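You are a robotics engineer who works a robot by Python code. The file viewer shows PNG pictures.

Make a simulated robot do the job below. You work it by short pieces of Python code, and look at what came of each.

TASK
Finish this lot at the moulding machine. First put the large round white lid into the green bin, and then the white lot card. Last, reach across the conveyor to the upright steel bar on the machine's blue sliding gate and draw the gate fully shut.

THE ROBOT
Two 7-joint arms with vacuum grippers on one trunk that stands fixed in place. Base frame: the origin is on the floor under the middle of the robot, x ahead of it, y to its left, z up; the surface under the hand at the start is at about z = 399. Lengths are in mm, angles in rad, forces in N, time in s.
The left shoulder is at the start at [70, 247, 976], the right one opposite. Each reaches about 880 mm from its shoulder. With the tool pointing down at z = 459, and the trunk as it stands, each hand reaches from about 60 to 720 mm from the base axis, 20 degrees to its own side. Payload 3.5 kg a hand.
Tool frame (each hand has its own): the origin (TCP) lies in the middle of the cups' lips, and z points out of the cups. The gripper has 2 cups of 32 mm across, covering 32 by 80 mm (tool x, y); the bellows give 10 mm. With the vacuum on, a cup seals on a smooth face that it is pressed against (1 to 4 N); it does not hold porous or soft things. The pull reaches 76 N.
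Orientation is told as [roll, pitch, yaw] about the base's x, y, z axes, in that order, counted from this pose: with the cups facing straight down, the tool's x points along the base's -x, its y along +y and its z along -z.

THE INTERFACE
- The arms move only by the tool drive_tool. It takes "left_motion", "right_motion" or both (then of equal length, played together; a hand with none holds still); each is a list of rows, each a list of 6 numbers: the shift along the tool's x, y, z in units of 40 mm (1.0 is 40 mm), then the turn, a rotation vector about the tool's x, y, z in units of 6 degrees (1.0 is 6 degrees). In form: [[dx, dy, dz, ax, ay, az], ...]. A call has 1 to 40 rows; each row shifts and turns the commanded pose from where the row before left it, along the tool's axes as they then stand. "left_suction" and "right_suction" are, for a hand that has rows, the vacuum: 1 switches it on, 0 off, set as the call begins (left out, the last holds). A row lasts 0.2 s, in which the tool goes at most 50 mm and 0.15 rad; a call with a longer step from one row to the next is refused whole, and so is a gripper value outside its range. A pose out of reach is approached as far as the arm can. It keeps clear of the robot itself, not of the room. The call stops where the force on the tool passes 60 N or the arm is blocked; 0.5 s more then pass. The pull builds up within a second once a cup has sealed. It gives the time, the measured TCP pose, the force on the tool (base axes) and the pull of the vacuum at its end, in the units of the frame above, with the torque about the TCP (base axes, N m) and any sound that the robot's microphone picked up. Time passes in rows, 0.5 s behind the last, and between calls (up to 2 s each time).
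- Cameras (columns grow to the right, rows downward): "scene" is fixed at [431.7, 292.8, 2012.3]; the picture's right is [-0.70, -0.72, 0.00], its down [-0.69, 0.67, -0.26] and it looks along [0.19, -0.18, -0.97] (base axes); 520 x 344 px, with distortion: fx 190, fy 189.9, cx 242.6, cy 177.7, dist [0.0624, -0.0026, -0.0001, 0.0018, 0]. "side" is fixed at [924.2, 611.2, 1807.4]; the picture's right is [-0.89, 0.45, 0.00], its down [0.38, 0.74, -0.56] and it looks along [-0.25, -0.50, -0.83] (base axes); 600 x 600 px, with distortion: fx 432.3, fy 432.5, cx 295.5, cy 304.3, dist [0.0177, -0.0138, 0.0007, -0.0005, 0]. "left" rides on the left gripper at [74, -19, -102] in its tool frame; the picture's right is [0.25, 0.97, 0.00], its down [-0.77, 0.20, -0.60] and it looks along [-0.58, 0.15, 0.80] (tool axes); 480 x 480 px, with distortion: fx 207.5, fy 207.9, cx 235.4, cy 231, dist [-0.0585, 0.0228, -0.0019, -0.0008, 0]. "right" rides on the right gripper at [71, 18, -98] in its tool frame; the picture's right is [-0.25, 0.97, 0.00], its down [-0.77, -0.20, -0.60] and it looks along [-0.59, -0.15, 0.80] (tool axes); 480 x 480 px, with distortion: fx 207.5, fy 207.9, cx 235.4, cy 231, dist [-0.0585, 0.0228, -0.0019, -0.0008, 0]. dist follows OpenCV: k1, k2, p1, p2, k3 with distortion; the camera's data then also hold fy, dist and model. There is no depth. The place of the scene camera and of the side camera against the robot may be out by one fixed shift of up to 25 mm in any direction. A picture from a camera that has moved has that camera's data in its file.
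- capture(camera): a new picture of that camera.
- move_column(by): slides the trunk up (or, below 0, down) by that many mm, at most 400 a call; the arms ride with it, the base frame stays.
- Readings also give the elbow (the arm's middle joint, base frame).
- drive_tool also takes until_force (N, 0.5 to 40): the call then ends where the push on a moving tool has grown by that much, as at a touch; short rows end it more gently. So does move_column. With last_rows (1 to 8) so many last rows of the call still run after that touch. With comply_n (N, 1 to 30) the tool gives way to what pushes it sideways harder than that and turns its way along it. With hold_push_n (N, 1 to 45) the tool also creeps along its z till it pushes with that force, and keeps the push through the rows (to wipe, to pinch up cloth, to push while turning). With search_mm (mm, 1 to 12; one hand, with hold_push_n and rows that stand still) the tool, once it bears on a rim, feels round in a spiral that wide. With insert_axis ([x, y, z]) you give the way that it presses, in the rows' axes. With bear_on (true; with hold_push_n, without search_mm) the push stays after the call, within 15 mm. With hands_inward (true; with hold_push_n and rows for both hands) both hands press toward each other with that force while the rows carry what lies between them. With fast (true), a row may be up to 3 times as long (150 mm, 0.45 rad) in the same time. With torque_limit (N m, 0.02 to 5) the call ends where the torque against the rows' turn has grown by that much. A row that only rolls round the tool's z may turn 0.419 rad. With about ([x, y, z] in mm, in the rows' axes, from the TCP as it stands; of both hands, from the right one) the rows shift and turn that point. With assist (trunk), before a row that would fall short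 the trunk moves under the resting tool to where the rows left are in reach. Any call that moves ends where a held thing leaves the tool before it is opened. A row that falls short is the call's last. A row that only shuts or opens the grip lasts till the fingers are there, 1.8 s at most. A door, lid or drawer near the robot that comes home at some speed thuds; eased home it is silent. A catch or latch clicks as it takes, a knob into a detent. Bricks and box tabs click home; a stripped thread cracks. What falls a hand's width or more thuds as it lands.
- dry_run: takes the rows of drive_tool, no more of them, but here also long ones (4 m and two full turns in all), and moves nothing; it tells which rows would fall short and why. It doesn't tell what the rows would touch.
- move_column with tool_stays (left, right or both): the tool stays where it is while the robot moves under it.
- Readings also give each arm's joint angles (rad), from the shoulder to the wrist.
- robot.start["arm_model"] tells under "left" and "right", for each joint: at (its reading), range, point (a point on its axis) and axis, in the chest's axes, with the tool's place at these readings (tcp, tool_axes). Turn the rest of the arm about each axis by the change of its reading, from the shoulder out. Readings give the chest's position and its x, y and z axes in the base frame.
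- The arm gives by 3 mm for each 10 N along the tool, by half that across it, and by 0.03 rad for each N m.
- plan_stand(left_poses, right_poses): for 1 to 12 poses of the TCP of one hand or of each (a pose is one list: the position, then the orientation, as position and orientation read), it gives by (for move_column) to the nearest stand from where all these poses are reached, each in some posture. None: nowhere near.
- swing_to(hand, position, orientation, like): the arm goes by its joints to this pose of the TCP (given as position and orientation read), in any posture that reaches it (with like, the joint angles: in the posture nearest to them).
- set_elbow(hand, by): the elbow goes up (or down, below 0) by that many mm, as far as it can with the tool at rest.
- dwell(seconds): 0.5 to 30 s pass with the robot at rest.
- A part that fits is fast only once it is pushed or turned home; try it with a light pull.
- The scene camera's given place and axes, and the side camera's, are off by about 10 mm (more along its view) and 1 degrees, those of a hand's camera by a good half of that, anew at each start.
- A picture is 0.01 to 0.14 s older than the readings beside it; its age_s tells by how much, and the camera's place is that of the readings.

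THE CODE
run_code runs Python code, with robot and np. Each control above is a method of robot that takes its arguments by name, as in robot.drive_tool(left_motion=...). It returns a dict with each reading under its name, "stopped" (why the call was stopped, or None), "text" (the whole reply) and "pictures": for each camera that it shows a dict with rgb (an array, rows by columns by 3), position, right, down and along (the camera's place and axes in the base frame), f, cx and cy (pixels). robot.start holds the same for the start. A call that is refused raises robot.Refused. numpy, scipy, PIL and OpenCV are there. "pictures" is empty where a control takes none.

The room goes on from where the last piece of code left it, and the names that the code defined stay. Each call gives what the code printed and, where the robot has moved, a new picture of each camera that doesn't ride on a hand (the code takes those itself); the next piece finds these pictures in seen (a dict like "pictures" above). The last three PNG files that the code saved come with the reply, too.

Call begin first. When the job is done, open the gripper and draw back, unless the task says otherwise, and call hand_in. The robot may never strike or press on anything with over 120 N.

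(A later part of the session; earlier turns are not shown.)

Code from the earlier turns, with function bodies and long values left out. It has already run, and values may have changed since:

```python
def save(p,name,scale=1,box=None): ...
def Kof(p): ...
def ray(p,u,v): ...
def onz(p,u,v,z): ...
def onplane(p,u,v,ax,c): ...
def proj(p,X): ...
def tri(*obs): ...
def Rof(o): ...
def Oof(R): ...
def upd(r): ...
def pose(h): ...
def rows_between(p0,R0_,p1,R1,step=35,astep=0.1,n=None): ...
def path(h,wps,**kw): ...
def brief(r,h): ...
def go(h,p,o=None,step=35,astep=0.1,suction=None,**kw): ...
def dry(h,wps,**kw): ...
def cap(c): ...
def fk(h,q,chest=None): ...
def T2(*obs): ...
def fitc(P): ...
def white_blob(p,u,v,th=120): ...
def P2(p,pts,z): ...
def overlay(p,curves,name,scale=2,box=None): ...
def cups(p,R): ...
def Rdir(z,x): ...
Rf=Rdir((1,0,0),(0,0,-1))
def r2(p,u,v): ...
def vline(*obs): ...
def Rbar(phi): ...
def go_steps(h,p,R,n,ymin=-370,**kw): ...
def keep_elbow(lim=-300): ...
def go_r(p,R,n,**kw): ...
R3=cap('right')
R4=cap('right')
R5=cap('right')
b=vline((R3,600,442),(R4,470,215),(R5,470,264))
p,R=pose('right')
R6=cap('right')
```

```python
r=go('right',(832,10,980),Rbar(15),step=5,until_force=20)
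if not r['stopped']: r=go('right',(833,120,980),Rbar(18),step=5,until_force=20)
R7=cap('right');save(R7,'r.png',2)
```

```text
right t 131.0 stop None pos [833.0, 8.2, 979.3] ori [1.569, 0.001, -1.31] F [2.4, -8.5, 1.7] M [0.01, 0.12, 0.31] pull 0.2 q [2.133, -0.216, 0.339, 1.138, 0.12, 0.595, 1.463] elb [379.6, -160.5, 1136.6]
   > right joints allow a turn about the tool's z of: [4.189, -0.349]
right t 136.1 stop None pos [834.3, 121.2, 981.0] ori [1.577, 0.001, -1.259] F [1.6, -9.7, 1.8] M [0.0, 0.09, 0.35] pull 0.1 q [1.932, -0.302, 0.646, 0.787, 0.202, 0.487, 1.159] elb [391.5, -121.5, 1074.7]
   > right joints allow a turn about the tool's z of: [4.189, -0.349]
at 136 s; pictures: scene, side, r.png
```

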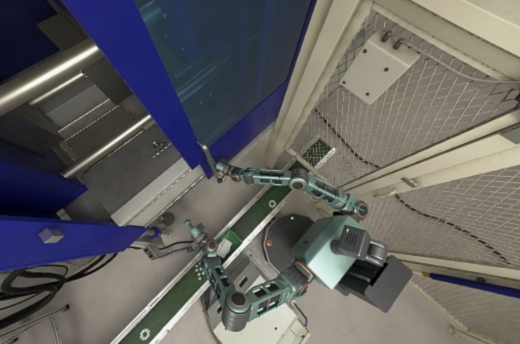

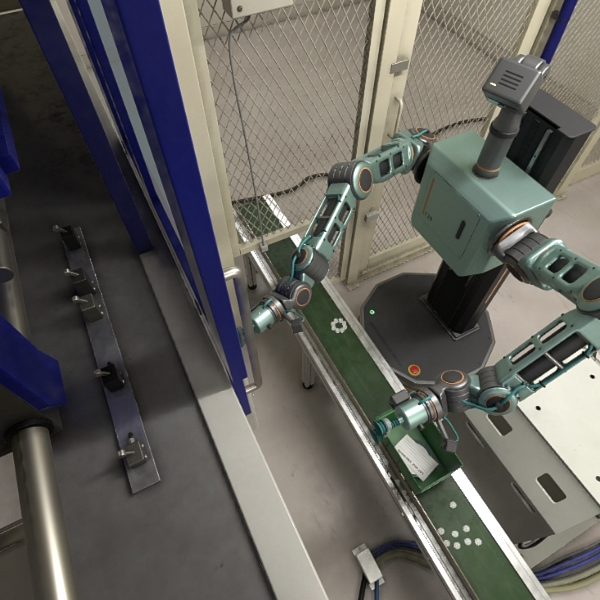

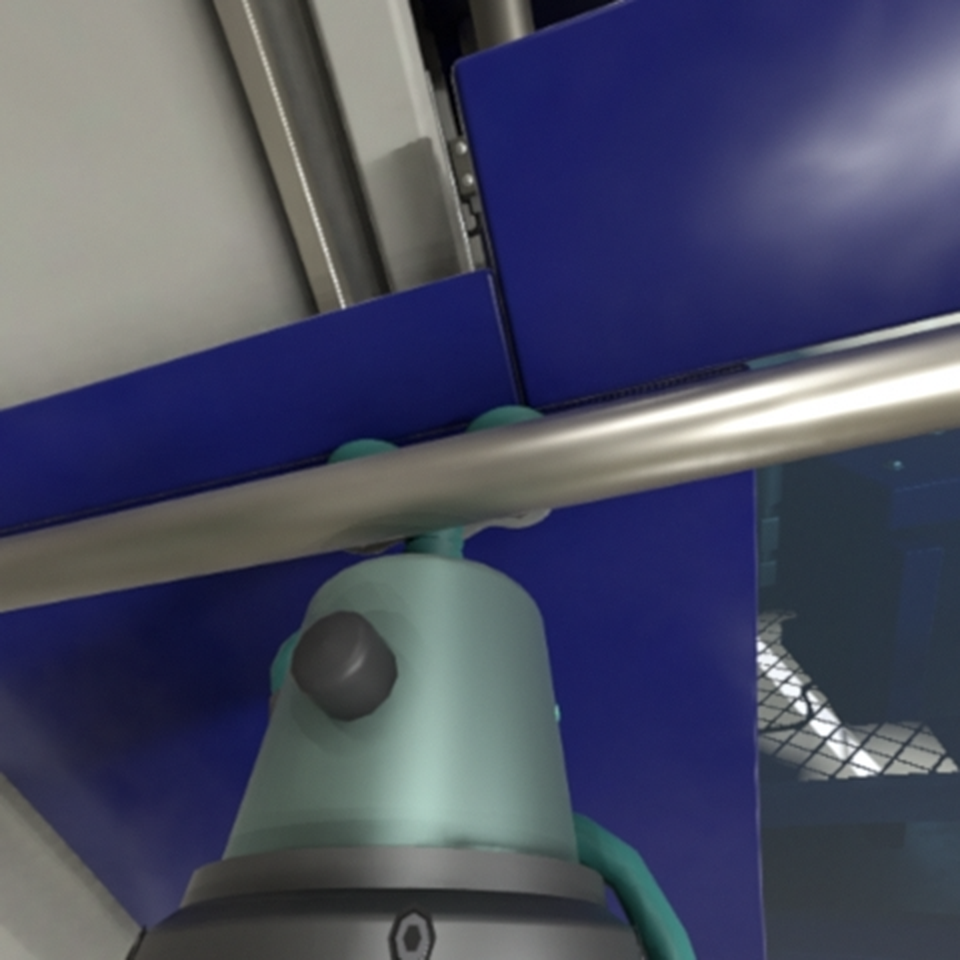

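```python
go('right',(830,90,980),Rbar(15),step=5)
go('right',(740,70,985),Rbar(10),step=15)
R8=cap('right');save(R8,'r.png',2)
go_r((690,-170,1000),Rbar(5),4,step=20,astep=0.08)
```

```text
right t 137.9 stop None pos [827.5, 95.0, 978.9] ori [1.564, -0.001, -1.307] F [0.1, -0.6, -0.5] M [0.0, 0.0, 0.03] pull 0.0 q [1.988, -0.244, 0.665, 0.929, 0.255, 0.562, 1.185] elb [392.4, -141.4, 1092.7]
   > right joints allow a turn about the tool's z of: [4.189, -0.524]
right t 139.8 stop None pos [740.4, 70.5, 983.9] ori [1.572, 0.002, -1.4] F [0.1, 0.1, -0.2] M [-0.02, -0.02, 0.01] pull 0.0 q [2.142, -0.127, 0.866, 1.398, 0.6, 0.873, 1.36] elb [375.8, -178.0, 1151.8]
   > right joints allow a turn about the tool's z of: [4.712, -0.698]
right t 141.0 stop None pos [726.5, 11.1, 988.3] ori [1.574, 0.001, -1.415] F [-0.8, 0.2, 0.4] M [0.0, -0.01, 0.01] pull 0.1 q [2.208, 0.005, 0.822, 1.592, 0.572, 0.935, 1.375] elb [370.4, -224.3, 1174.6]
   > right joints allow a turn about the tool's z of: [4.712, -0.873]
right t 142.2 stop None pos [716.0, -50.3, 990.3] ori [1.572, -0.001, -1.449] F [-0.7, -0.1, -1.0] M [0.0, 0.02, 0.02] pull 0.0 q [2.278, 0.115, 0.752, 1.737, 0.538, 0.976, 1.386] elb [358.5, -265.1, 1191.0]
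   > right joints allow a turn about the tool's z of: [4.538, -1.047]
right t 143.5 stop None pos [701.9, -110.5, 997.4] ori [1.573, 0.001, -1.456] F [-0.3, -0.8, -0.3] M [0.0, 0.05, 0.04] pull 0.1 q [2.372, 0.215, 0.616, 1.869, 0.379, 0.995, 1.326] elb [335.2, -304.5, 1212.7]
   > right joints allow a turn about the tool's z of: [4.363, -1.396]
  elbow -> [314.7, -232.2, 1240.9] None
right t 145.8 stop None pos [691.1, -170.4, 999.1] ori [1.574, 0.001, -1.491] F [0.0, -0.7, -0.8] M [0.0, 0.01, -0.02] pull 0.0 q [2.538, 0.054, 0.255, 1.962, 0.178, 0.984, 1.532] elb [300.0, -259.7, 1251.1]
   > right joints allow a turn about the tool's z of: [3.84, -0.698]
at 146 s; pictures: scene, side, r.png
```

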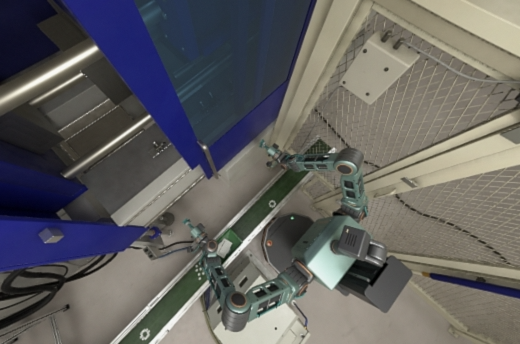

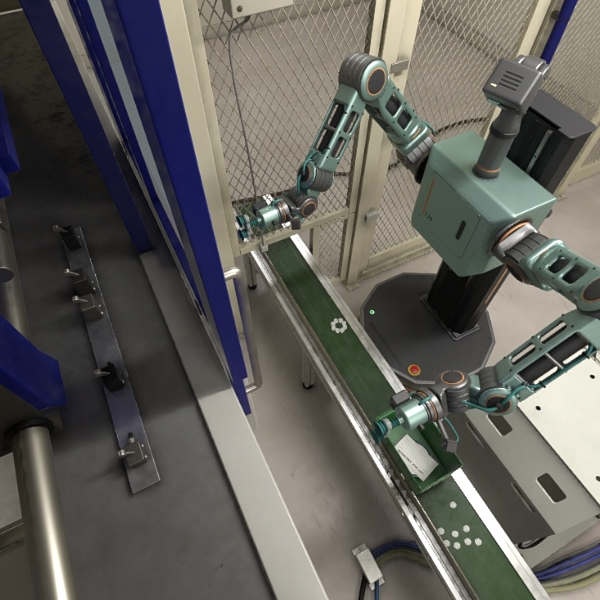

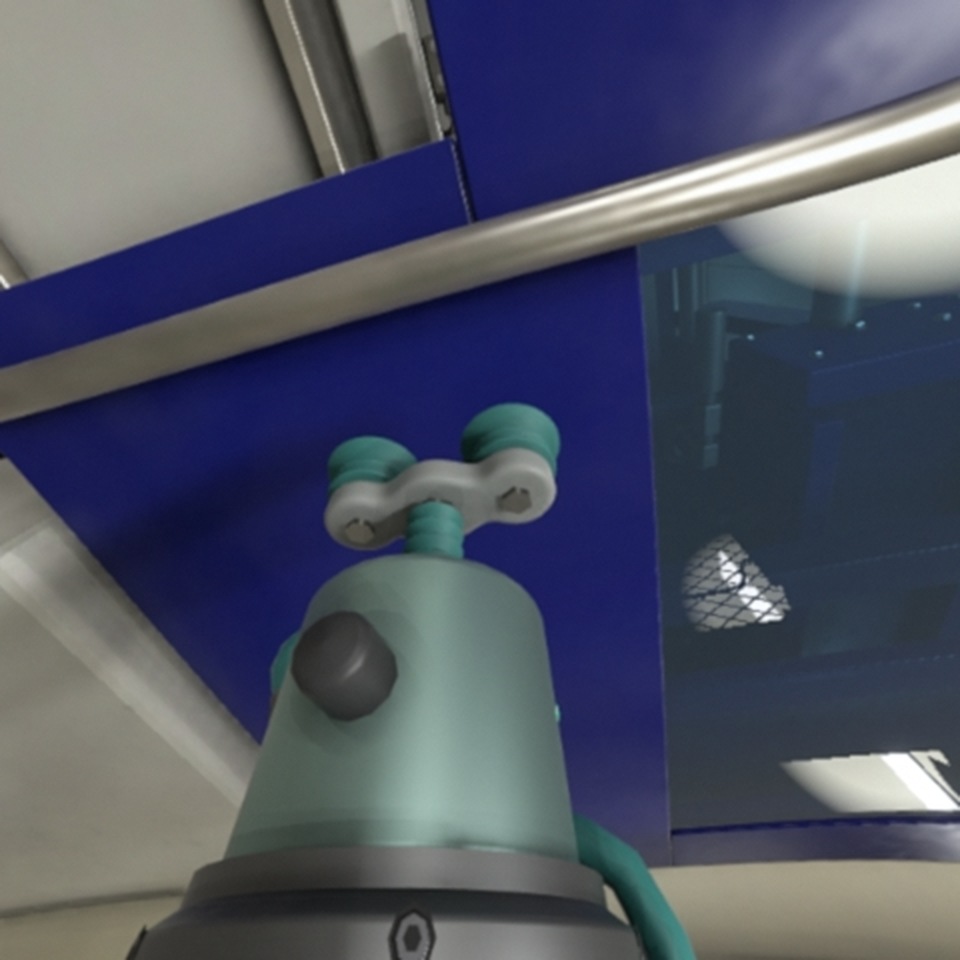

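```python
print('bar now',onplane(R8,235,259/2,0,805.5))
d=dry('left',[((735,70,980),Rbar(5)),((830,70,980),Rbar(5)),((831,110,980),Rbar(5)),((833,400,980),Rbar(15)),((833,600,980),Rbar(22)),((833,660,980),Rbar(22))],step=50,astep=0.2)
go('left',(720,250,980),Rbar(3),step=25)
go('left',(740,70,980),Rbar(5),step=20)
L16=cap('left');save(L16,'l.png',2)
```

```text
bar now [805.5        121.98589591 995.22585042]
every row is in reach
left t 147.8 stop None pos [718.4, 252.5, 978.7] ori [1.574, 0.003, -1.519] F [0.4, 0.4, 0.2] M [-0.01, 0.02, 0.02] pull 0.0 q [2.377, 0.438, 0.429, 1.876, 0.143, 1.011, -2.056] elb [319.5, 388.2, 1195.5]
   > left joints allow a turn about the tool's z of: [1.745, -6.283]
left t 150.2 stop None pos [741.2, 68.3, 979.2] ori [1.57, 0.0, -1.487] F [-0.2, 0.0, -1.1] M [0.03, 0.0, 0.01] pull 0.1 q [2.063, 0.148, 1.031, 1.557, 0.913, 1.066, -1.751] elb [393.0, 272.7, 1130.2]
   > left joints allow a turn about the tool's z of: [1.92, -6.283]
at 150 s; pictures: scene, side, l.png
```

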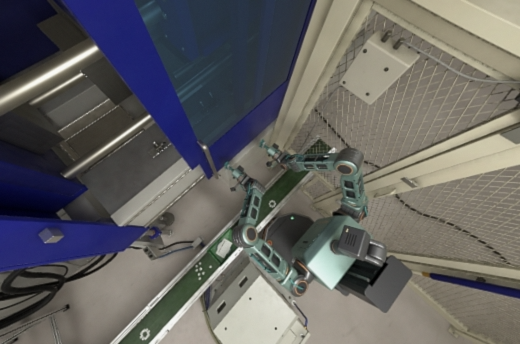

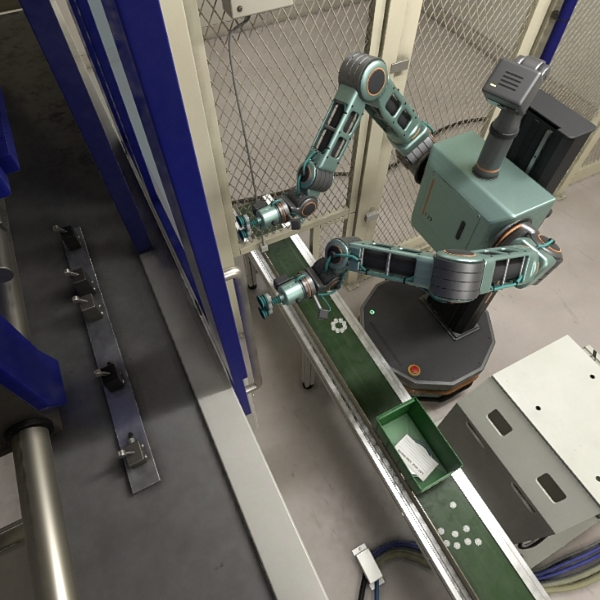

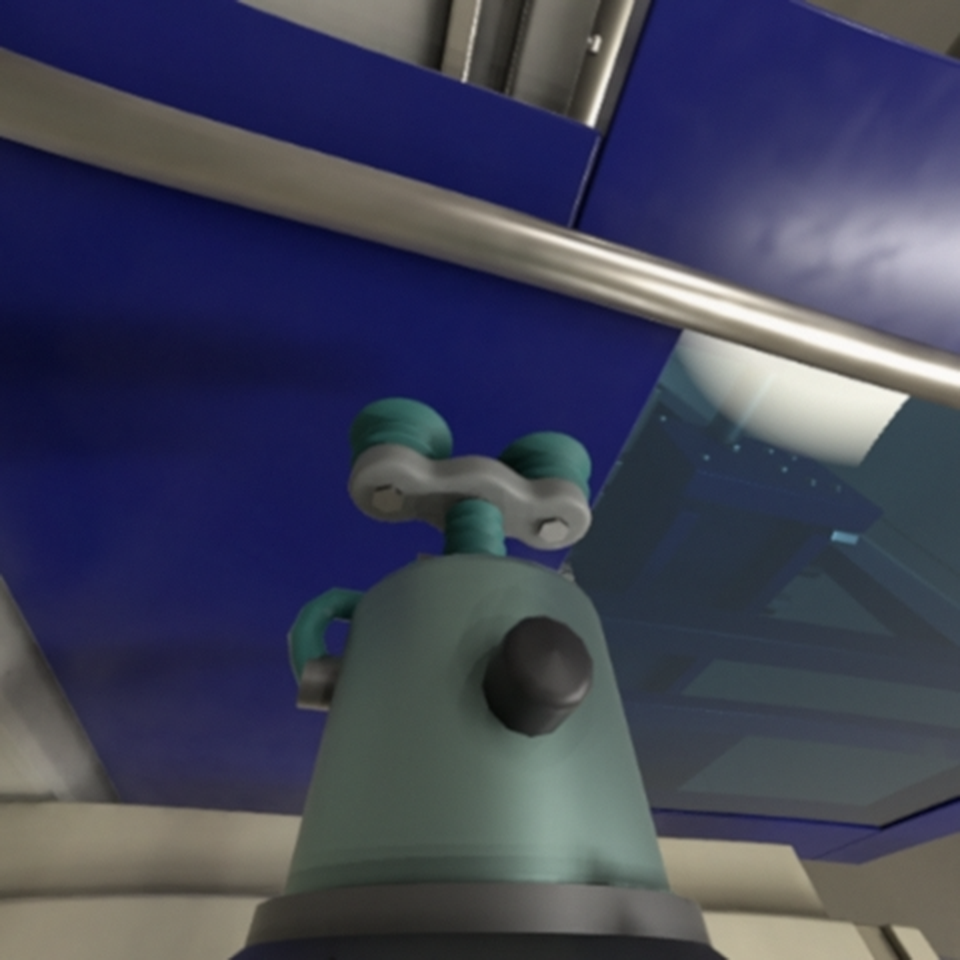

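```python
print('L16',onplane(L16,235,236/2,0,805.5), 'both',vline((L16,470,236),(R8,470,259)))
print('R7',onplane(R7,235,484/2,0,805.5),R7['position'],'R6',onplane(R6,235,479/2,0,805.5),R6['position'])
def bar_from(p,u,v1,v2,rad=11):
    o,d1=r2(p,u,v1);_,d2=r2(p,u,v2)
    a1=np.arctan2(d1[1],d1[0]);a2=np.arctan2(d2[1],d2[0]);D=rad/np.sin(abs(a1-a2)/2);a=(a1+a2)/2
    return (o[:2]+D*np.array([np.cos(a),np.sin(a)])).round(1)
print('R3',bar_from(R3,600,420,463),'R4',bar_from(R4,470,181,249),'R5',bar_from(R5,470,199,329),'R6',bar_from(R6,470,431,524),'R7',bar_from(R7,470,436,527),'R8',bar_from(R8,470,227,292),'L16',bar_from(L16,470,199,269))
print('step corner R7',onplane(R7,489/2,270/2,0,865),'R8',onplane(R8,451/2,140/2,0,865),'R6',onplane(R6,479/2,245/2,0,865),'L16',onplane(L16,597/2,131/2,0,865))
```

```text
L16 [805.5        123.37380239 966.01900852] both (array([836.7, 121.8]), array([0., 0.]), [967, 994])
R7 [805.5        123.96224057 983.046957  ] [716.8 158.6 998.7] R6 [ 805.5        -208.73364882  984.82340086] [ 722.  -163.5 1001. ]
R3 [ 816.7 -215.8] R4 [ 807.6 -209.1] R5 [ 809.  -210.1] R6 [ 809.8 -210.5] R7 [812.  122.2] R8 [806.9 121.7] L16 [802.7 123.9]
step corner R7 [865.         172.88767566 997.22805607] R8 [865.         171.75892558 996.61479017] R6 [ 865.         -161.51066362  997.22352417] L16 [ 865.          175.7318006  1012.96162846]
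at 150 s; pictures: none, as the robot has not moved
```

```python
go('left',(790,70,980),Rbar(5),step=10)
go('left',(831,70,980),Rbar(5),step=5,until_force=5)
r=go('left',(831,130,980),Rbar(5),step=2,until_force=4)
L17=cap('left');save(L17,'l.png',2)
save(cap('side'),'s.png',8,(200,260,330,370))
```

```text
left t 151.6 stop None pos [790.0, 71.4, 981.5] ori [1.571, 0.002, -1.485] F [0.1, 0.4, -1.1] M [0.02, -0.03, 0.01] pull 0.0 q [2.053, 0.096, 0.916, 1.37, 0.681, 0.949, -1.89] elb [396.1, 257.6, 1127.3]
   > left joints allow a turn about the tool's z of: [1.745, -6.283]
left t 153.9 stop None pos [831.0, 69.2, 978.5] ori [1.57, 0.002, -1.479] F [-0.3, 0.4, 0.7] M [-0.01, 0.01, -0.02] pull 0.1 q [2.005, 0.021, 0.845, 1.159, 0.569, 0.831, -1.955] elb [403.9, 230.2, 1108.0]
   > left joints allow a turn about the tool's z of: [1.571, -6.283]
left t 159.4 stop stopped in row 25 (left hand): the force on the tool changed by as much as was asked; the commanded pose now lies on the row's line, as far along as the tool got pos [830.4, 115.0, 979.7] ori [1.569, 0.001, -1.476] F [0.2, -2.7, 1.0] M [0.02, 0.02, 0.15] pull 0.0 q [2.04, 0.112, 0.787, 1.248, 0.494, 0.84, -1.97] elb [399.2, 265.5, 1121.1]
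   > left joints allow a turn about the tool's z of: [1.745, -6.283]
   > stopped in row 25 (left hand): the force on the tool changed by as much as was asked; the commanded pose now lies on the row's line, as far along as the tool got
at 159 s; pictures: scene, side, l.png, s.png
```

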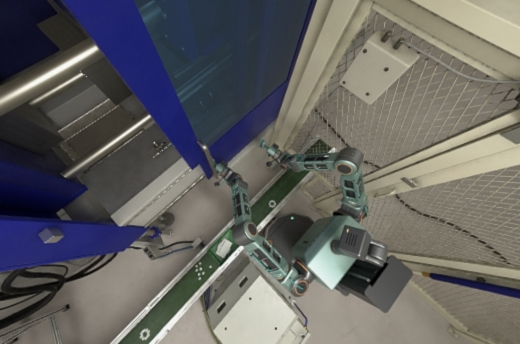

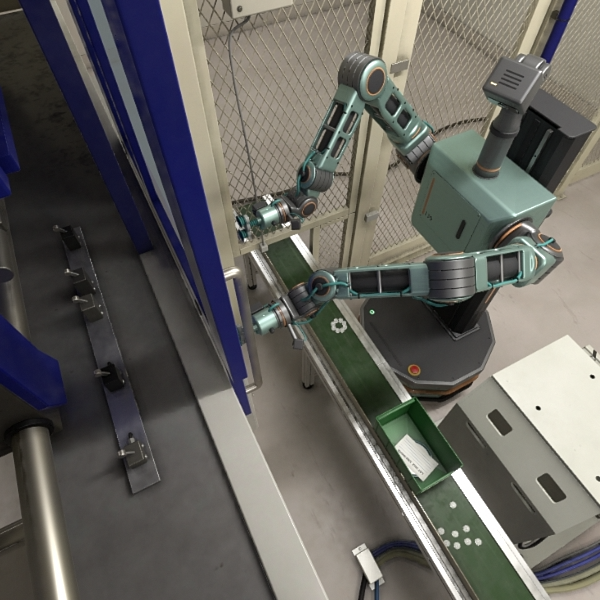

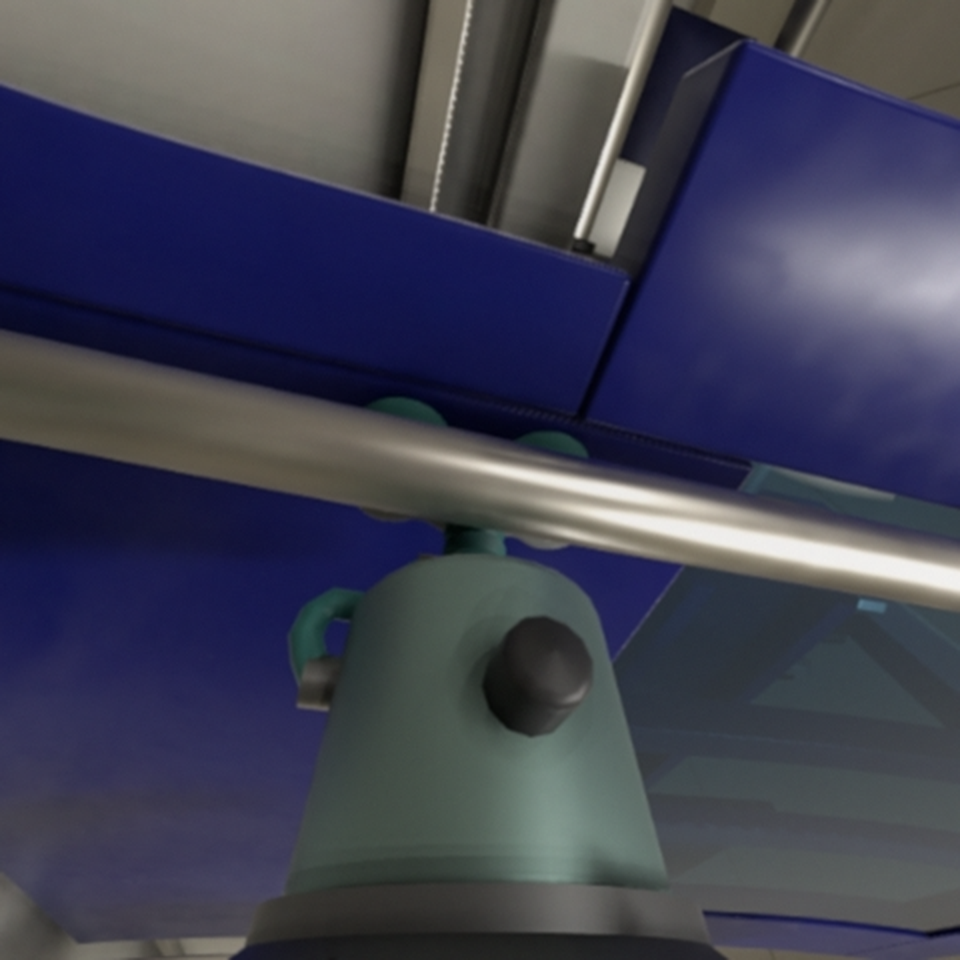

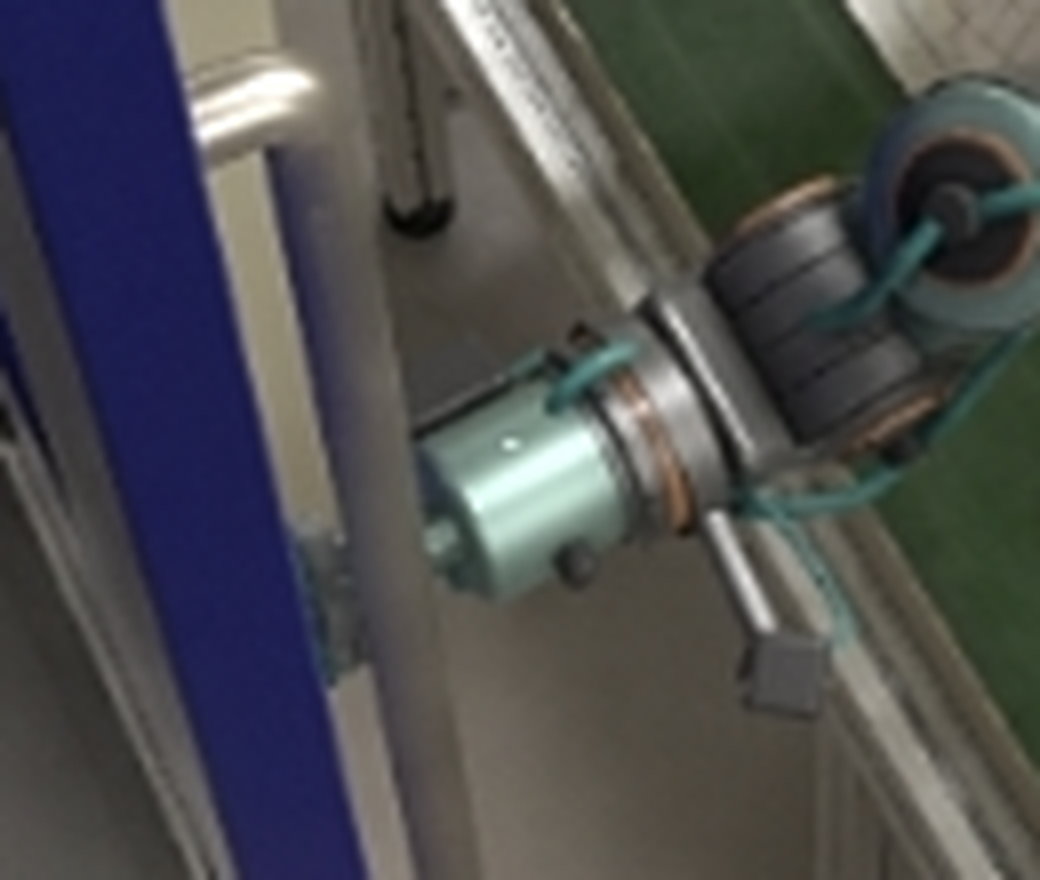

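```python
for y,ph in((270,9),(400,13),(520,17)):
    r=go('left',(832,y,980),Rbar(ph),step=5,until_force=22)
    if r['stopped']: break
L18=cap('left');save(L18,'l.png',2)
```

```text
left t 166.3 stop None pos [833.3, 265.3, 978.7] ori [1.573, -0.001, -1.415] F [-0.5, -9.2, 0.2] M [0.0, -0.02, 0.31] pull 0.0 q [2.135, 0.323, 0.546, 1.356, 0.248, 0.794, -2.023] elb [373.6, 344.8, 1140.5]
   > left joints allow a turn about the tool's z of: [2.094, -6.283]
left t 172.2 stop None pos [833.7, 399.8, 979.4] ori [1.565, 0.002, -1.345] F [1.1, -9.8, -2.2] M [0.02, -0.1, 0.34] pull 0.1 q [2.164, 0.471, 0.361, 1.295, 0.051, 0.682, -2.098] elb [350.9, 399.3, 1135.0]
   > left joints allow a turn about the tool's z of: [2.793, -6.283]
left t 177.7 stop None pos [833.3, 519.2, 980.1] ori [1.568, -0.003, -1.275] F [1.8, -10.1, -1.8] M [-0.02, 0.03, 0.28] pull 0.1 q [2.119, 0.579, 0.267, 1.103, -0.075, 0.534, -2.131] elb [345.3, 432.5, 1109.9]
   > left joints allow a turn about the tool's z of: [4.189, -6.283]
at 178 s; pictures: scene, side, l.png
```

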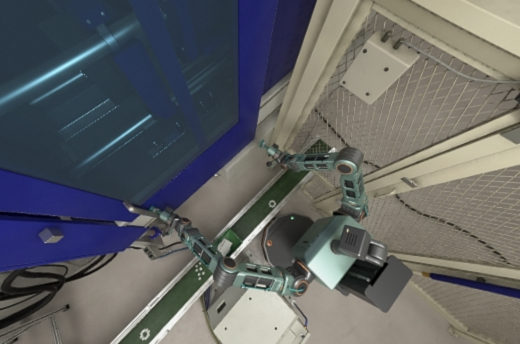

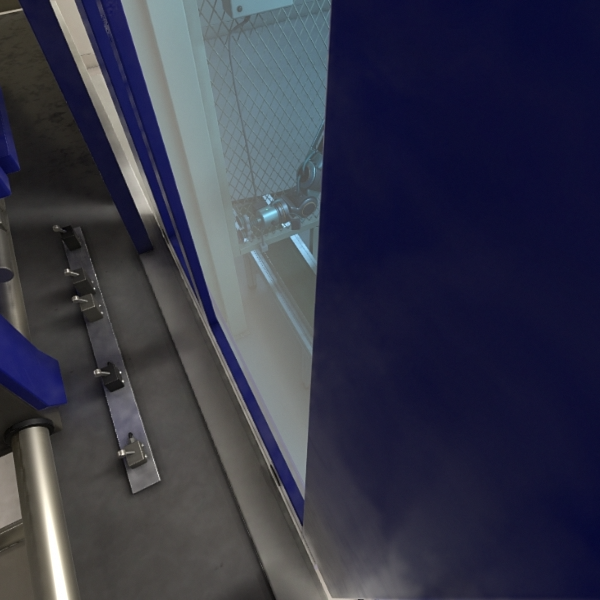

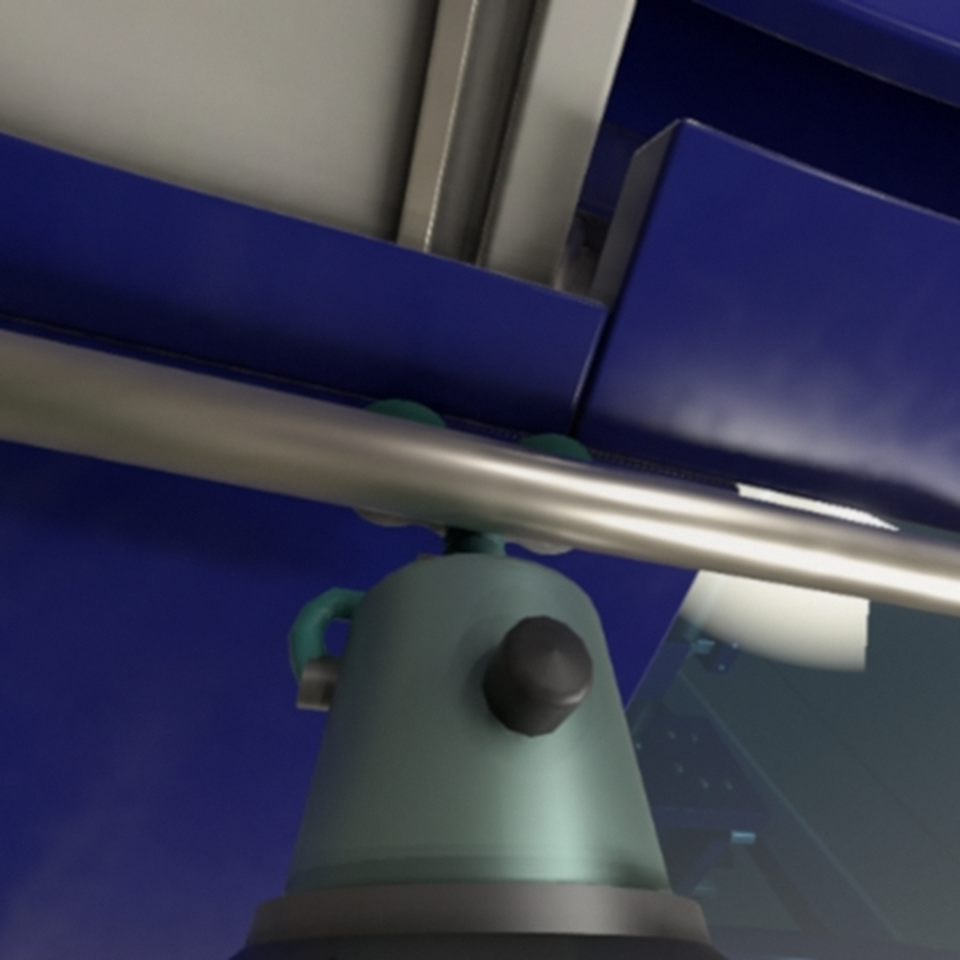

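```python
r=go('left',(833,600,980),Rbar(20),step=3,until_force=18)
L19=cap('left');save(L19,'l.png',2)
save(cap('scene'),'c.png',5,(0,140,200,300))
```

```text
left t 183.6 stop None pos [835.4, 599.8, 980.3] ori [1.573, 0.0, -1.225] F [2.5, -10.2, -1.9] M [0.0, -0.03, 0.34] pull 0.1 q [2.016, 0.63, 0.258, 0.866, -0.126, 0.396, -2.119] elb [346.0, 451.5, 1081.0]
   > left joints allow a turn about the tool's z of: [4.189, -6.283]
at 184 s; pictures: scene, side, l.png, c.png
```

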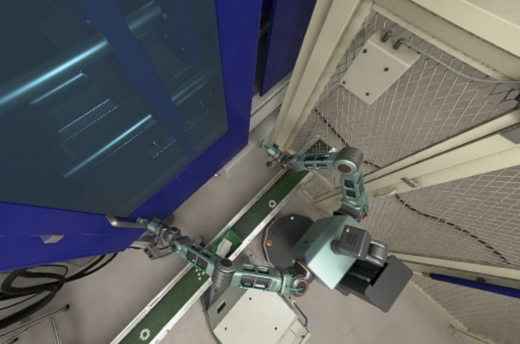

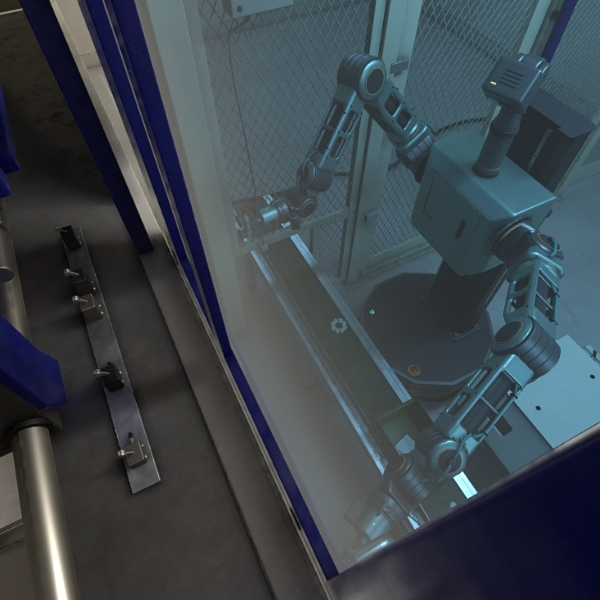

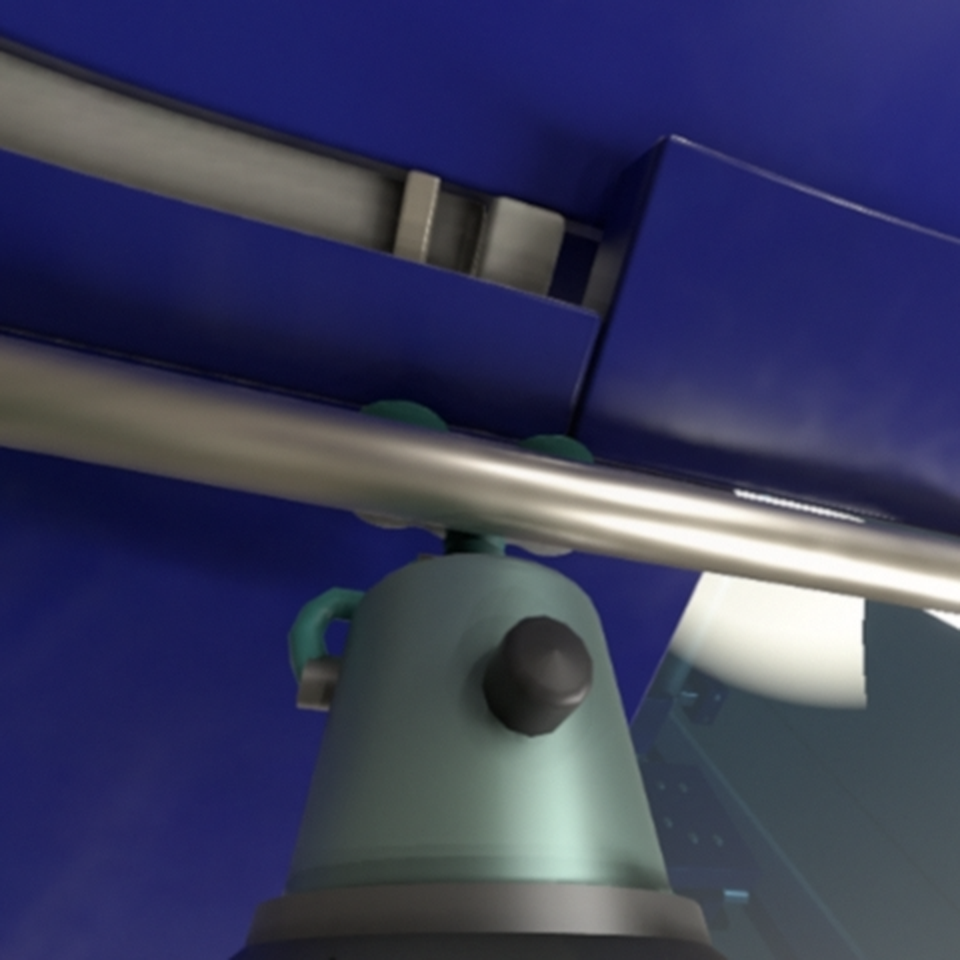

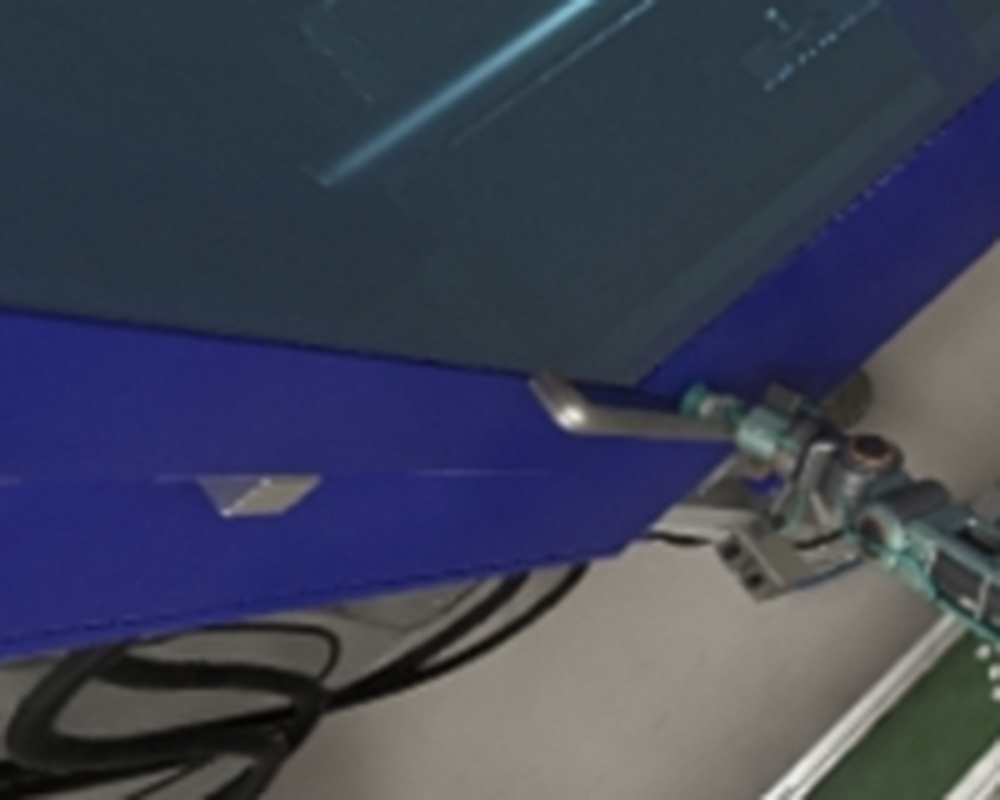

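```python
dry('left',[((833,665,980),Rbar(22))],step=5)
r=go('left',(834,665,980),Rbar(22),step=2,until_force=14)
L20=cap('left');save(L20,'l.png',2)
save(cap('scene'),'c.png',5,(0,140,200,300))
```

```text
every row is in reach
left t 185.5 stop stopped in row 7 (left hand): the force on the tool changed by as much as was asked; the commanded pose now lies on the row's line, as far along as the tool got pos [834.5, 603.5, 979.3] ori [1.572, 0.0, -1.212] F [3.3, -10.5, -2.0] M [-0.02, -0.01, 0.39] pull 0.0 q [2.012, 0.623, 0.255, 0.859, -0.112, 0.401, -2.103] elb [348.7, 447.2, 1078.1]
   > left joints allow a turn about the tool's z of: [4.189, -6.283]
   > stopped in row 7 (left hand): the force on the tool changed by as much as was asked; the commanded pose now lies on the row's line, as far along as the tool got
at 186 s; pictures: scene, side, l.png, c.png
```

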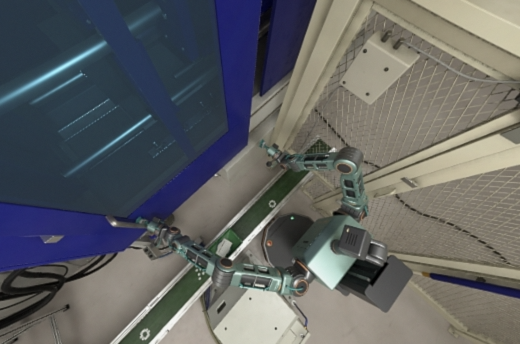

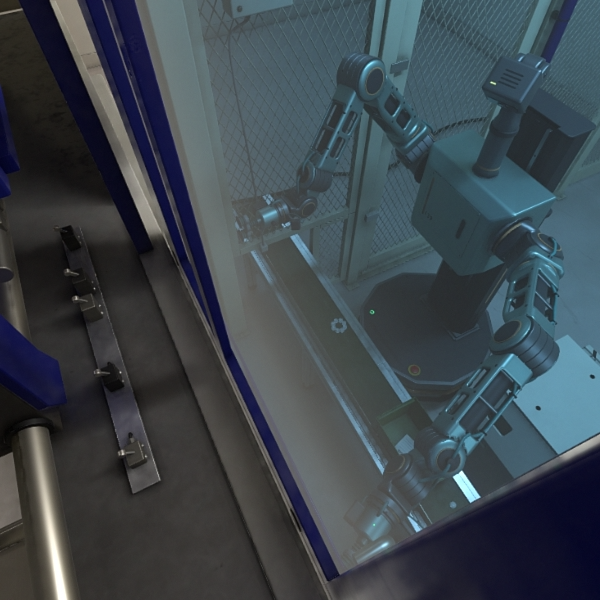

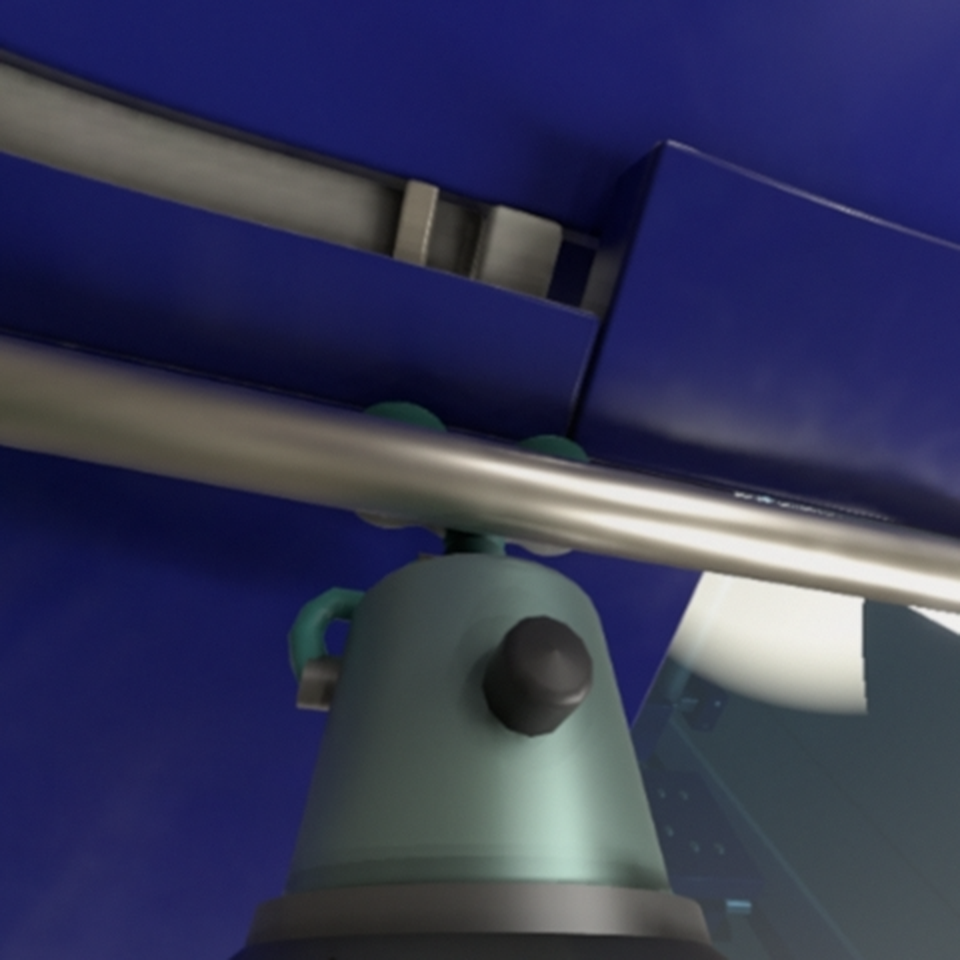

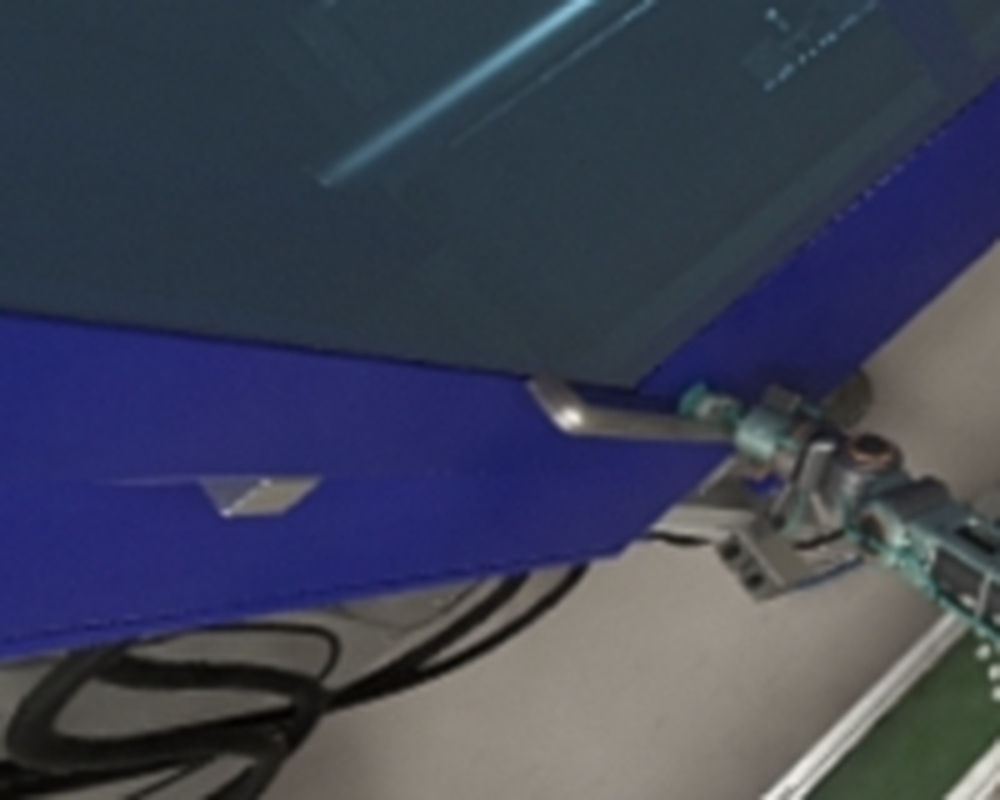

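```python
def nudge(h,d,n=2,hold=3,**kw):
    p,R=pose(h);row=[float(x) for x in R.T@np.array(d,float)/n/40]+[0,0,0]
    return upd(robot.drive_tool(**{h+'_motion':[row]*n+[[0]*6]*hold},**kw))
logs=[]
for i in range(10):
    r=nudge('left',(0,1.5,0))
    extra=[ln for ln in r['text'].split('\n') if not any(ln.startswith(k) for k in('left','right_','time_s','trunk travel','chest'))]
    print(r['left_position'],r['left_contact_force'],r['stopped'],extra)
    logs.append(cap('left'))
    if r['stopped'] or r['left_contact_force'][1]<-32: break
save(logs[-1],'l.png',2)
```

```text
[834.8, 603.5, 979.4] [2.3, -10.4, -1.3] None []
[835.0, 603.7, 979.4] [2.9, -13.1, -1.6] None []
[834.8, 603.0, 980.1] [4.3, -15.5, -1.1] None []
[836.3, 602.4, 979.7] [3.7, -17.2, -2.1] None []
[836.5, 602.6, 979.7] [3.7, -18.5, -1.8] None []
[838.3, 603.6, 978.4] [5.3, -20.9, -3.1] None []
[838.6, 603.8, 978.4] [4.3, -21.9, -2.3] None []
[837.9, 604.1, 979.1] [4.2, -24.5, -3.9] None []
[838.7, 604.3, 979.9] [5.8, -28.0, -3.3] None []
[838.9, 604.5, 979.9] [7.0, -31.4, -4.1] None []
at 200 s; pictures: scene, side, l.png
```

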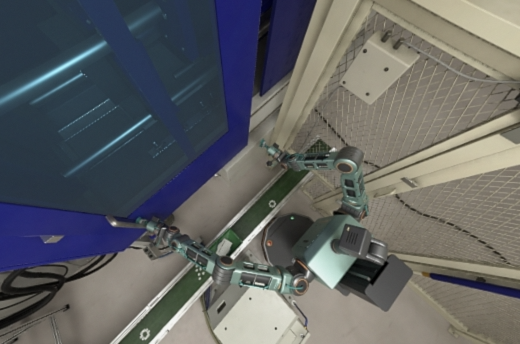

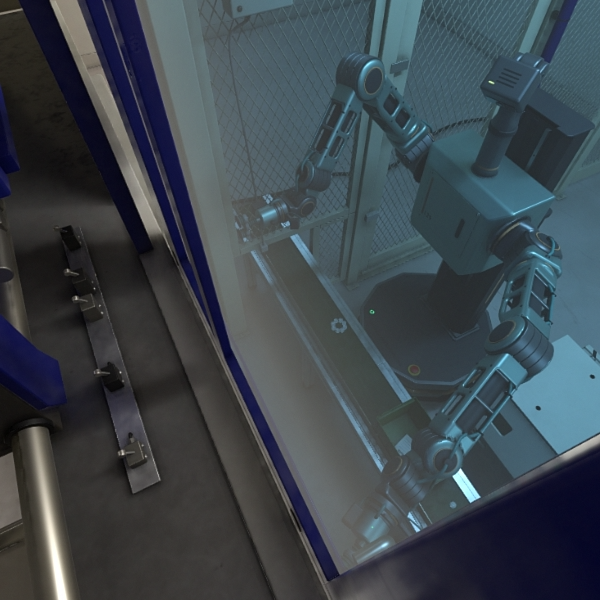

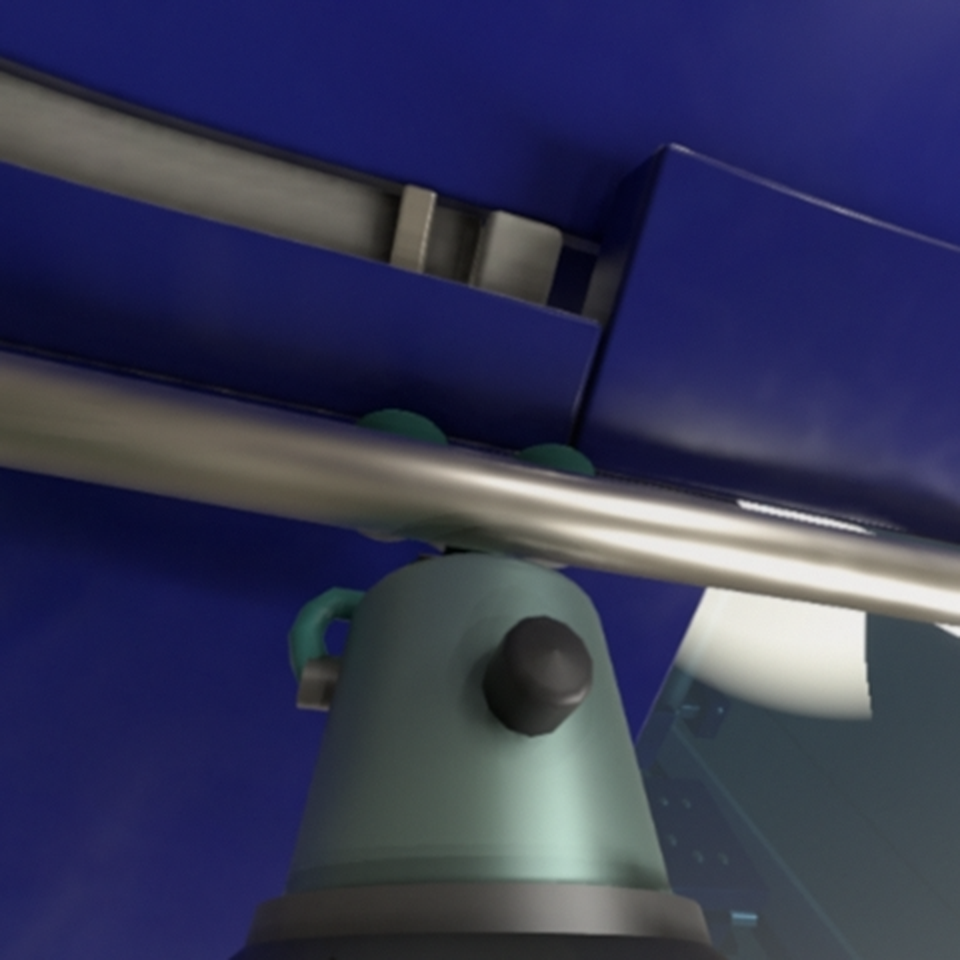

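```python
r=nudge('left',(-3,-16,0),n=8,hold=2);brief(r,'left')
go('left',(832,560,980),Rbar(18),step=5)
L21=cap('left');save(L21,'l.png',2)
go('left',(720,545,980),Rbar(12),step=15)
L22=cap('left');save(L22,'l2.png',2)
```

```text
left t 202.1 stop None pos [832.4, 601.5, 980.5] ori [1.577, 0.0, -1.218] F [3.4, -9.6, 0.2] M [0.03, -0.04, 0.34] pull 0.1 q [2.026, 0.625, 0.234, 0.88, -0.124, 0.412, -2.098] elb [345.7, 449.2, 1081.9]
   > left joints allow a turn about the tool's z of: [4.189, -6.283]
left t 204.4 stop None pos [829.7, 562.7, 978.1] ori [1.57, -0.003, -1.257] F [-0.6, 0.1, -1.2] M [-0.03, -0.01, 0.01] pull 0.0 q [2.086, 0.618, 0.243, 1.014, -0.122, 0.471, -2.135] elb [343.2, 451.4, 1099.2]
   > left joints allow a turn about the tool's z of: [4.189, -6.283]
left t 206.4 stop None pos [719.7, 547.1, 979.1] ori [1.569, -0.001, -1.364] F [0.4, -0.2, -0.5] M [-0.02, -0.01, 0.0] pull 0.0 q [2.461, 0.782, -0.023, 1.562, -0.38, 0.613, -2.391] elb [253.1, 497.7, 1157.8]
   > left joints allow a turn about the tool's z of: [4.712, -6.109]
at 206 s; pictures: scene, side, l.png, l2.png
```

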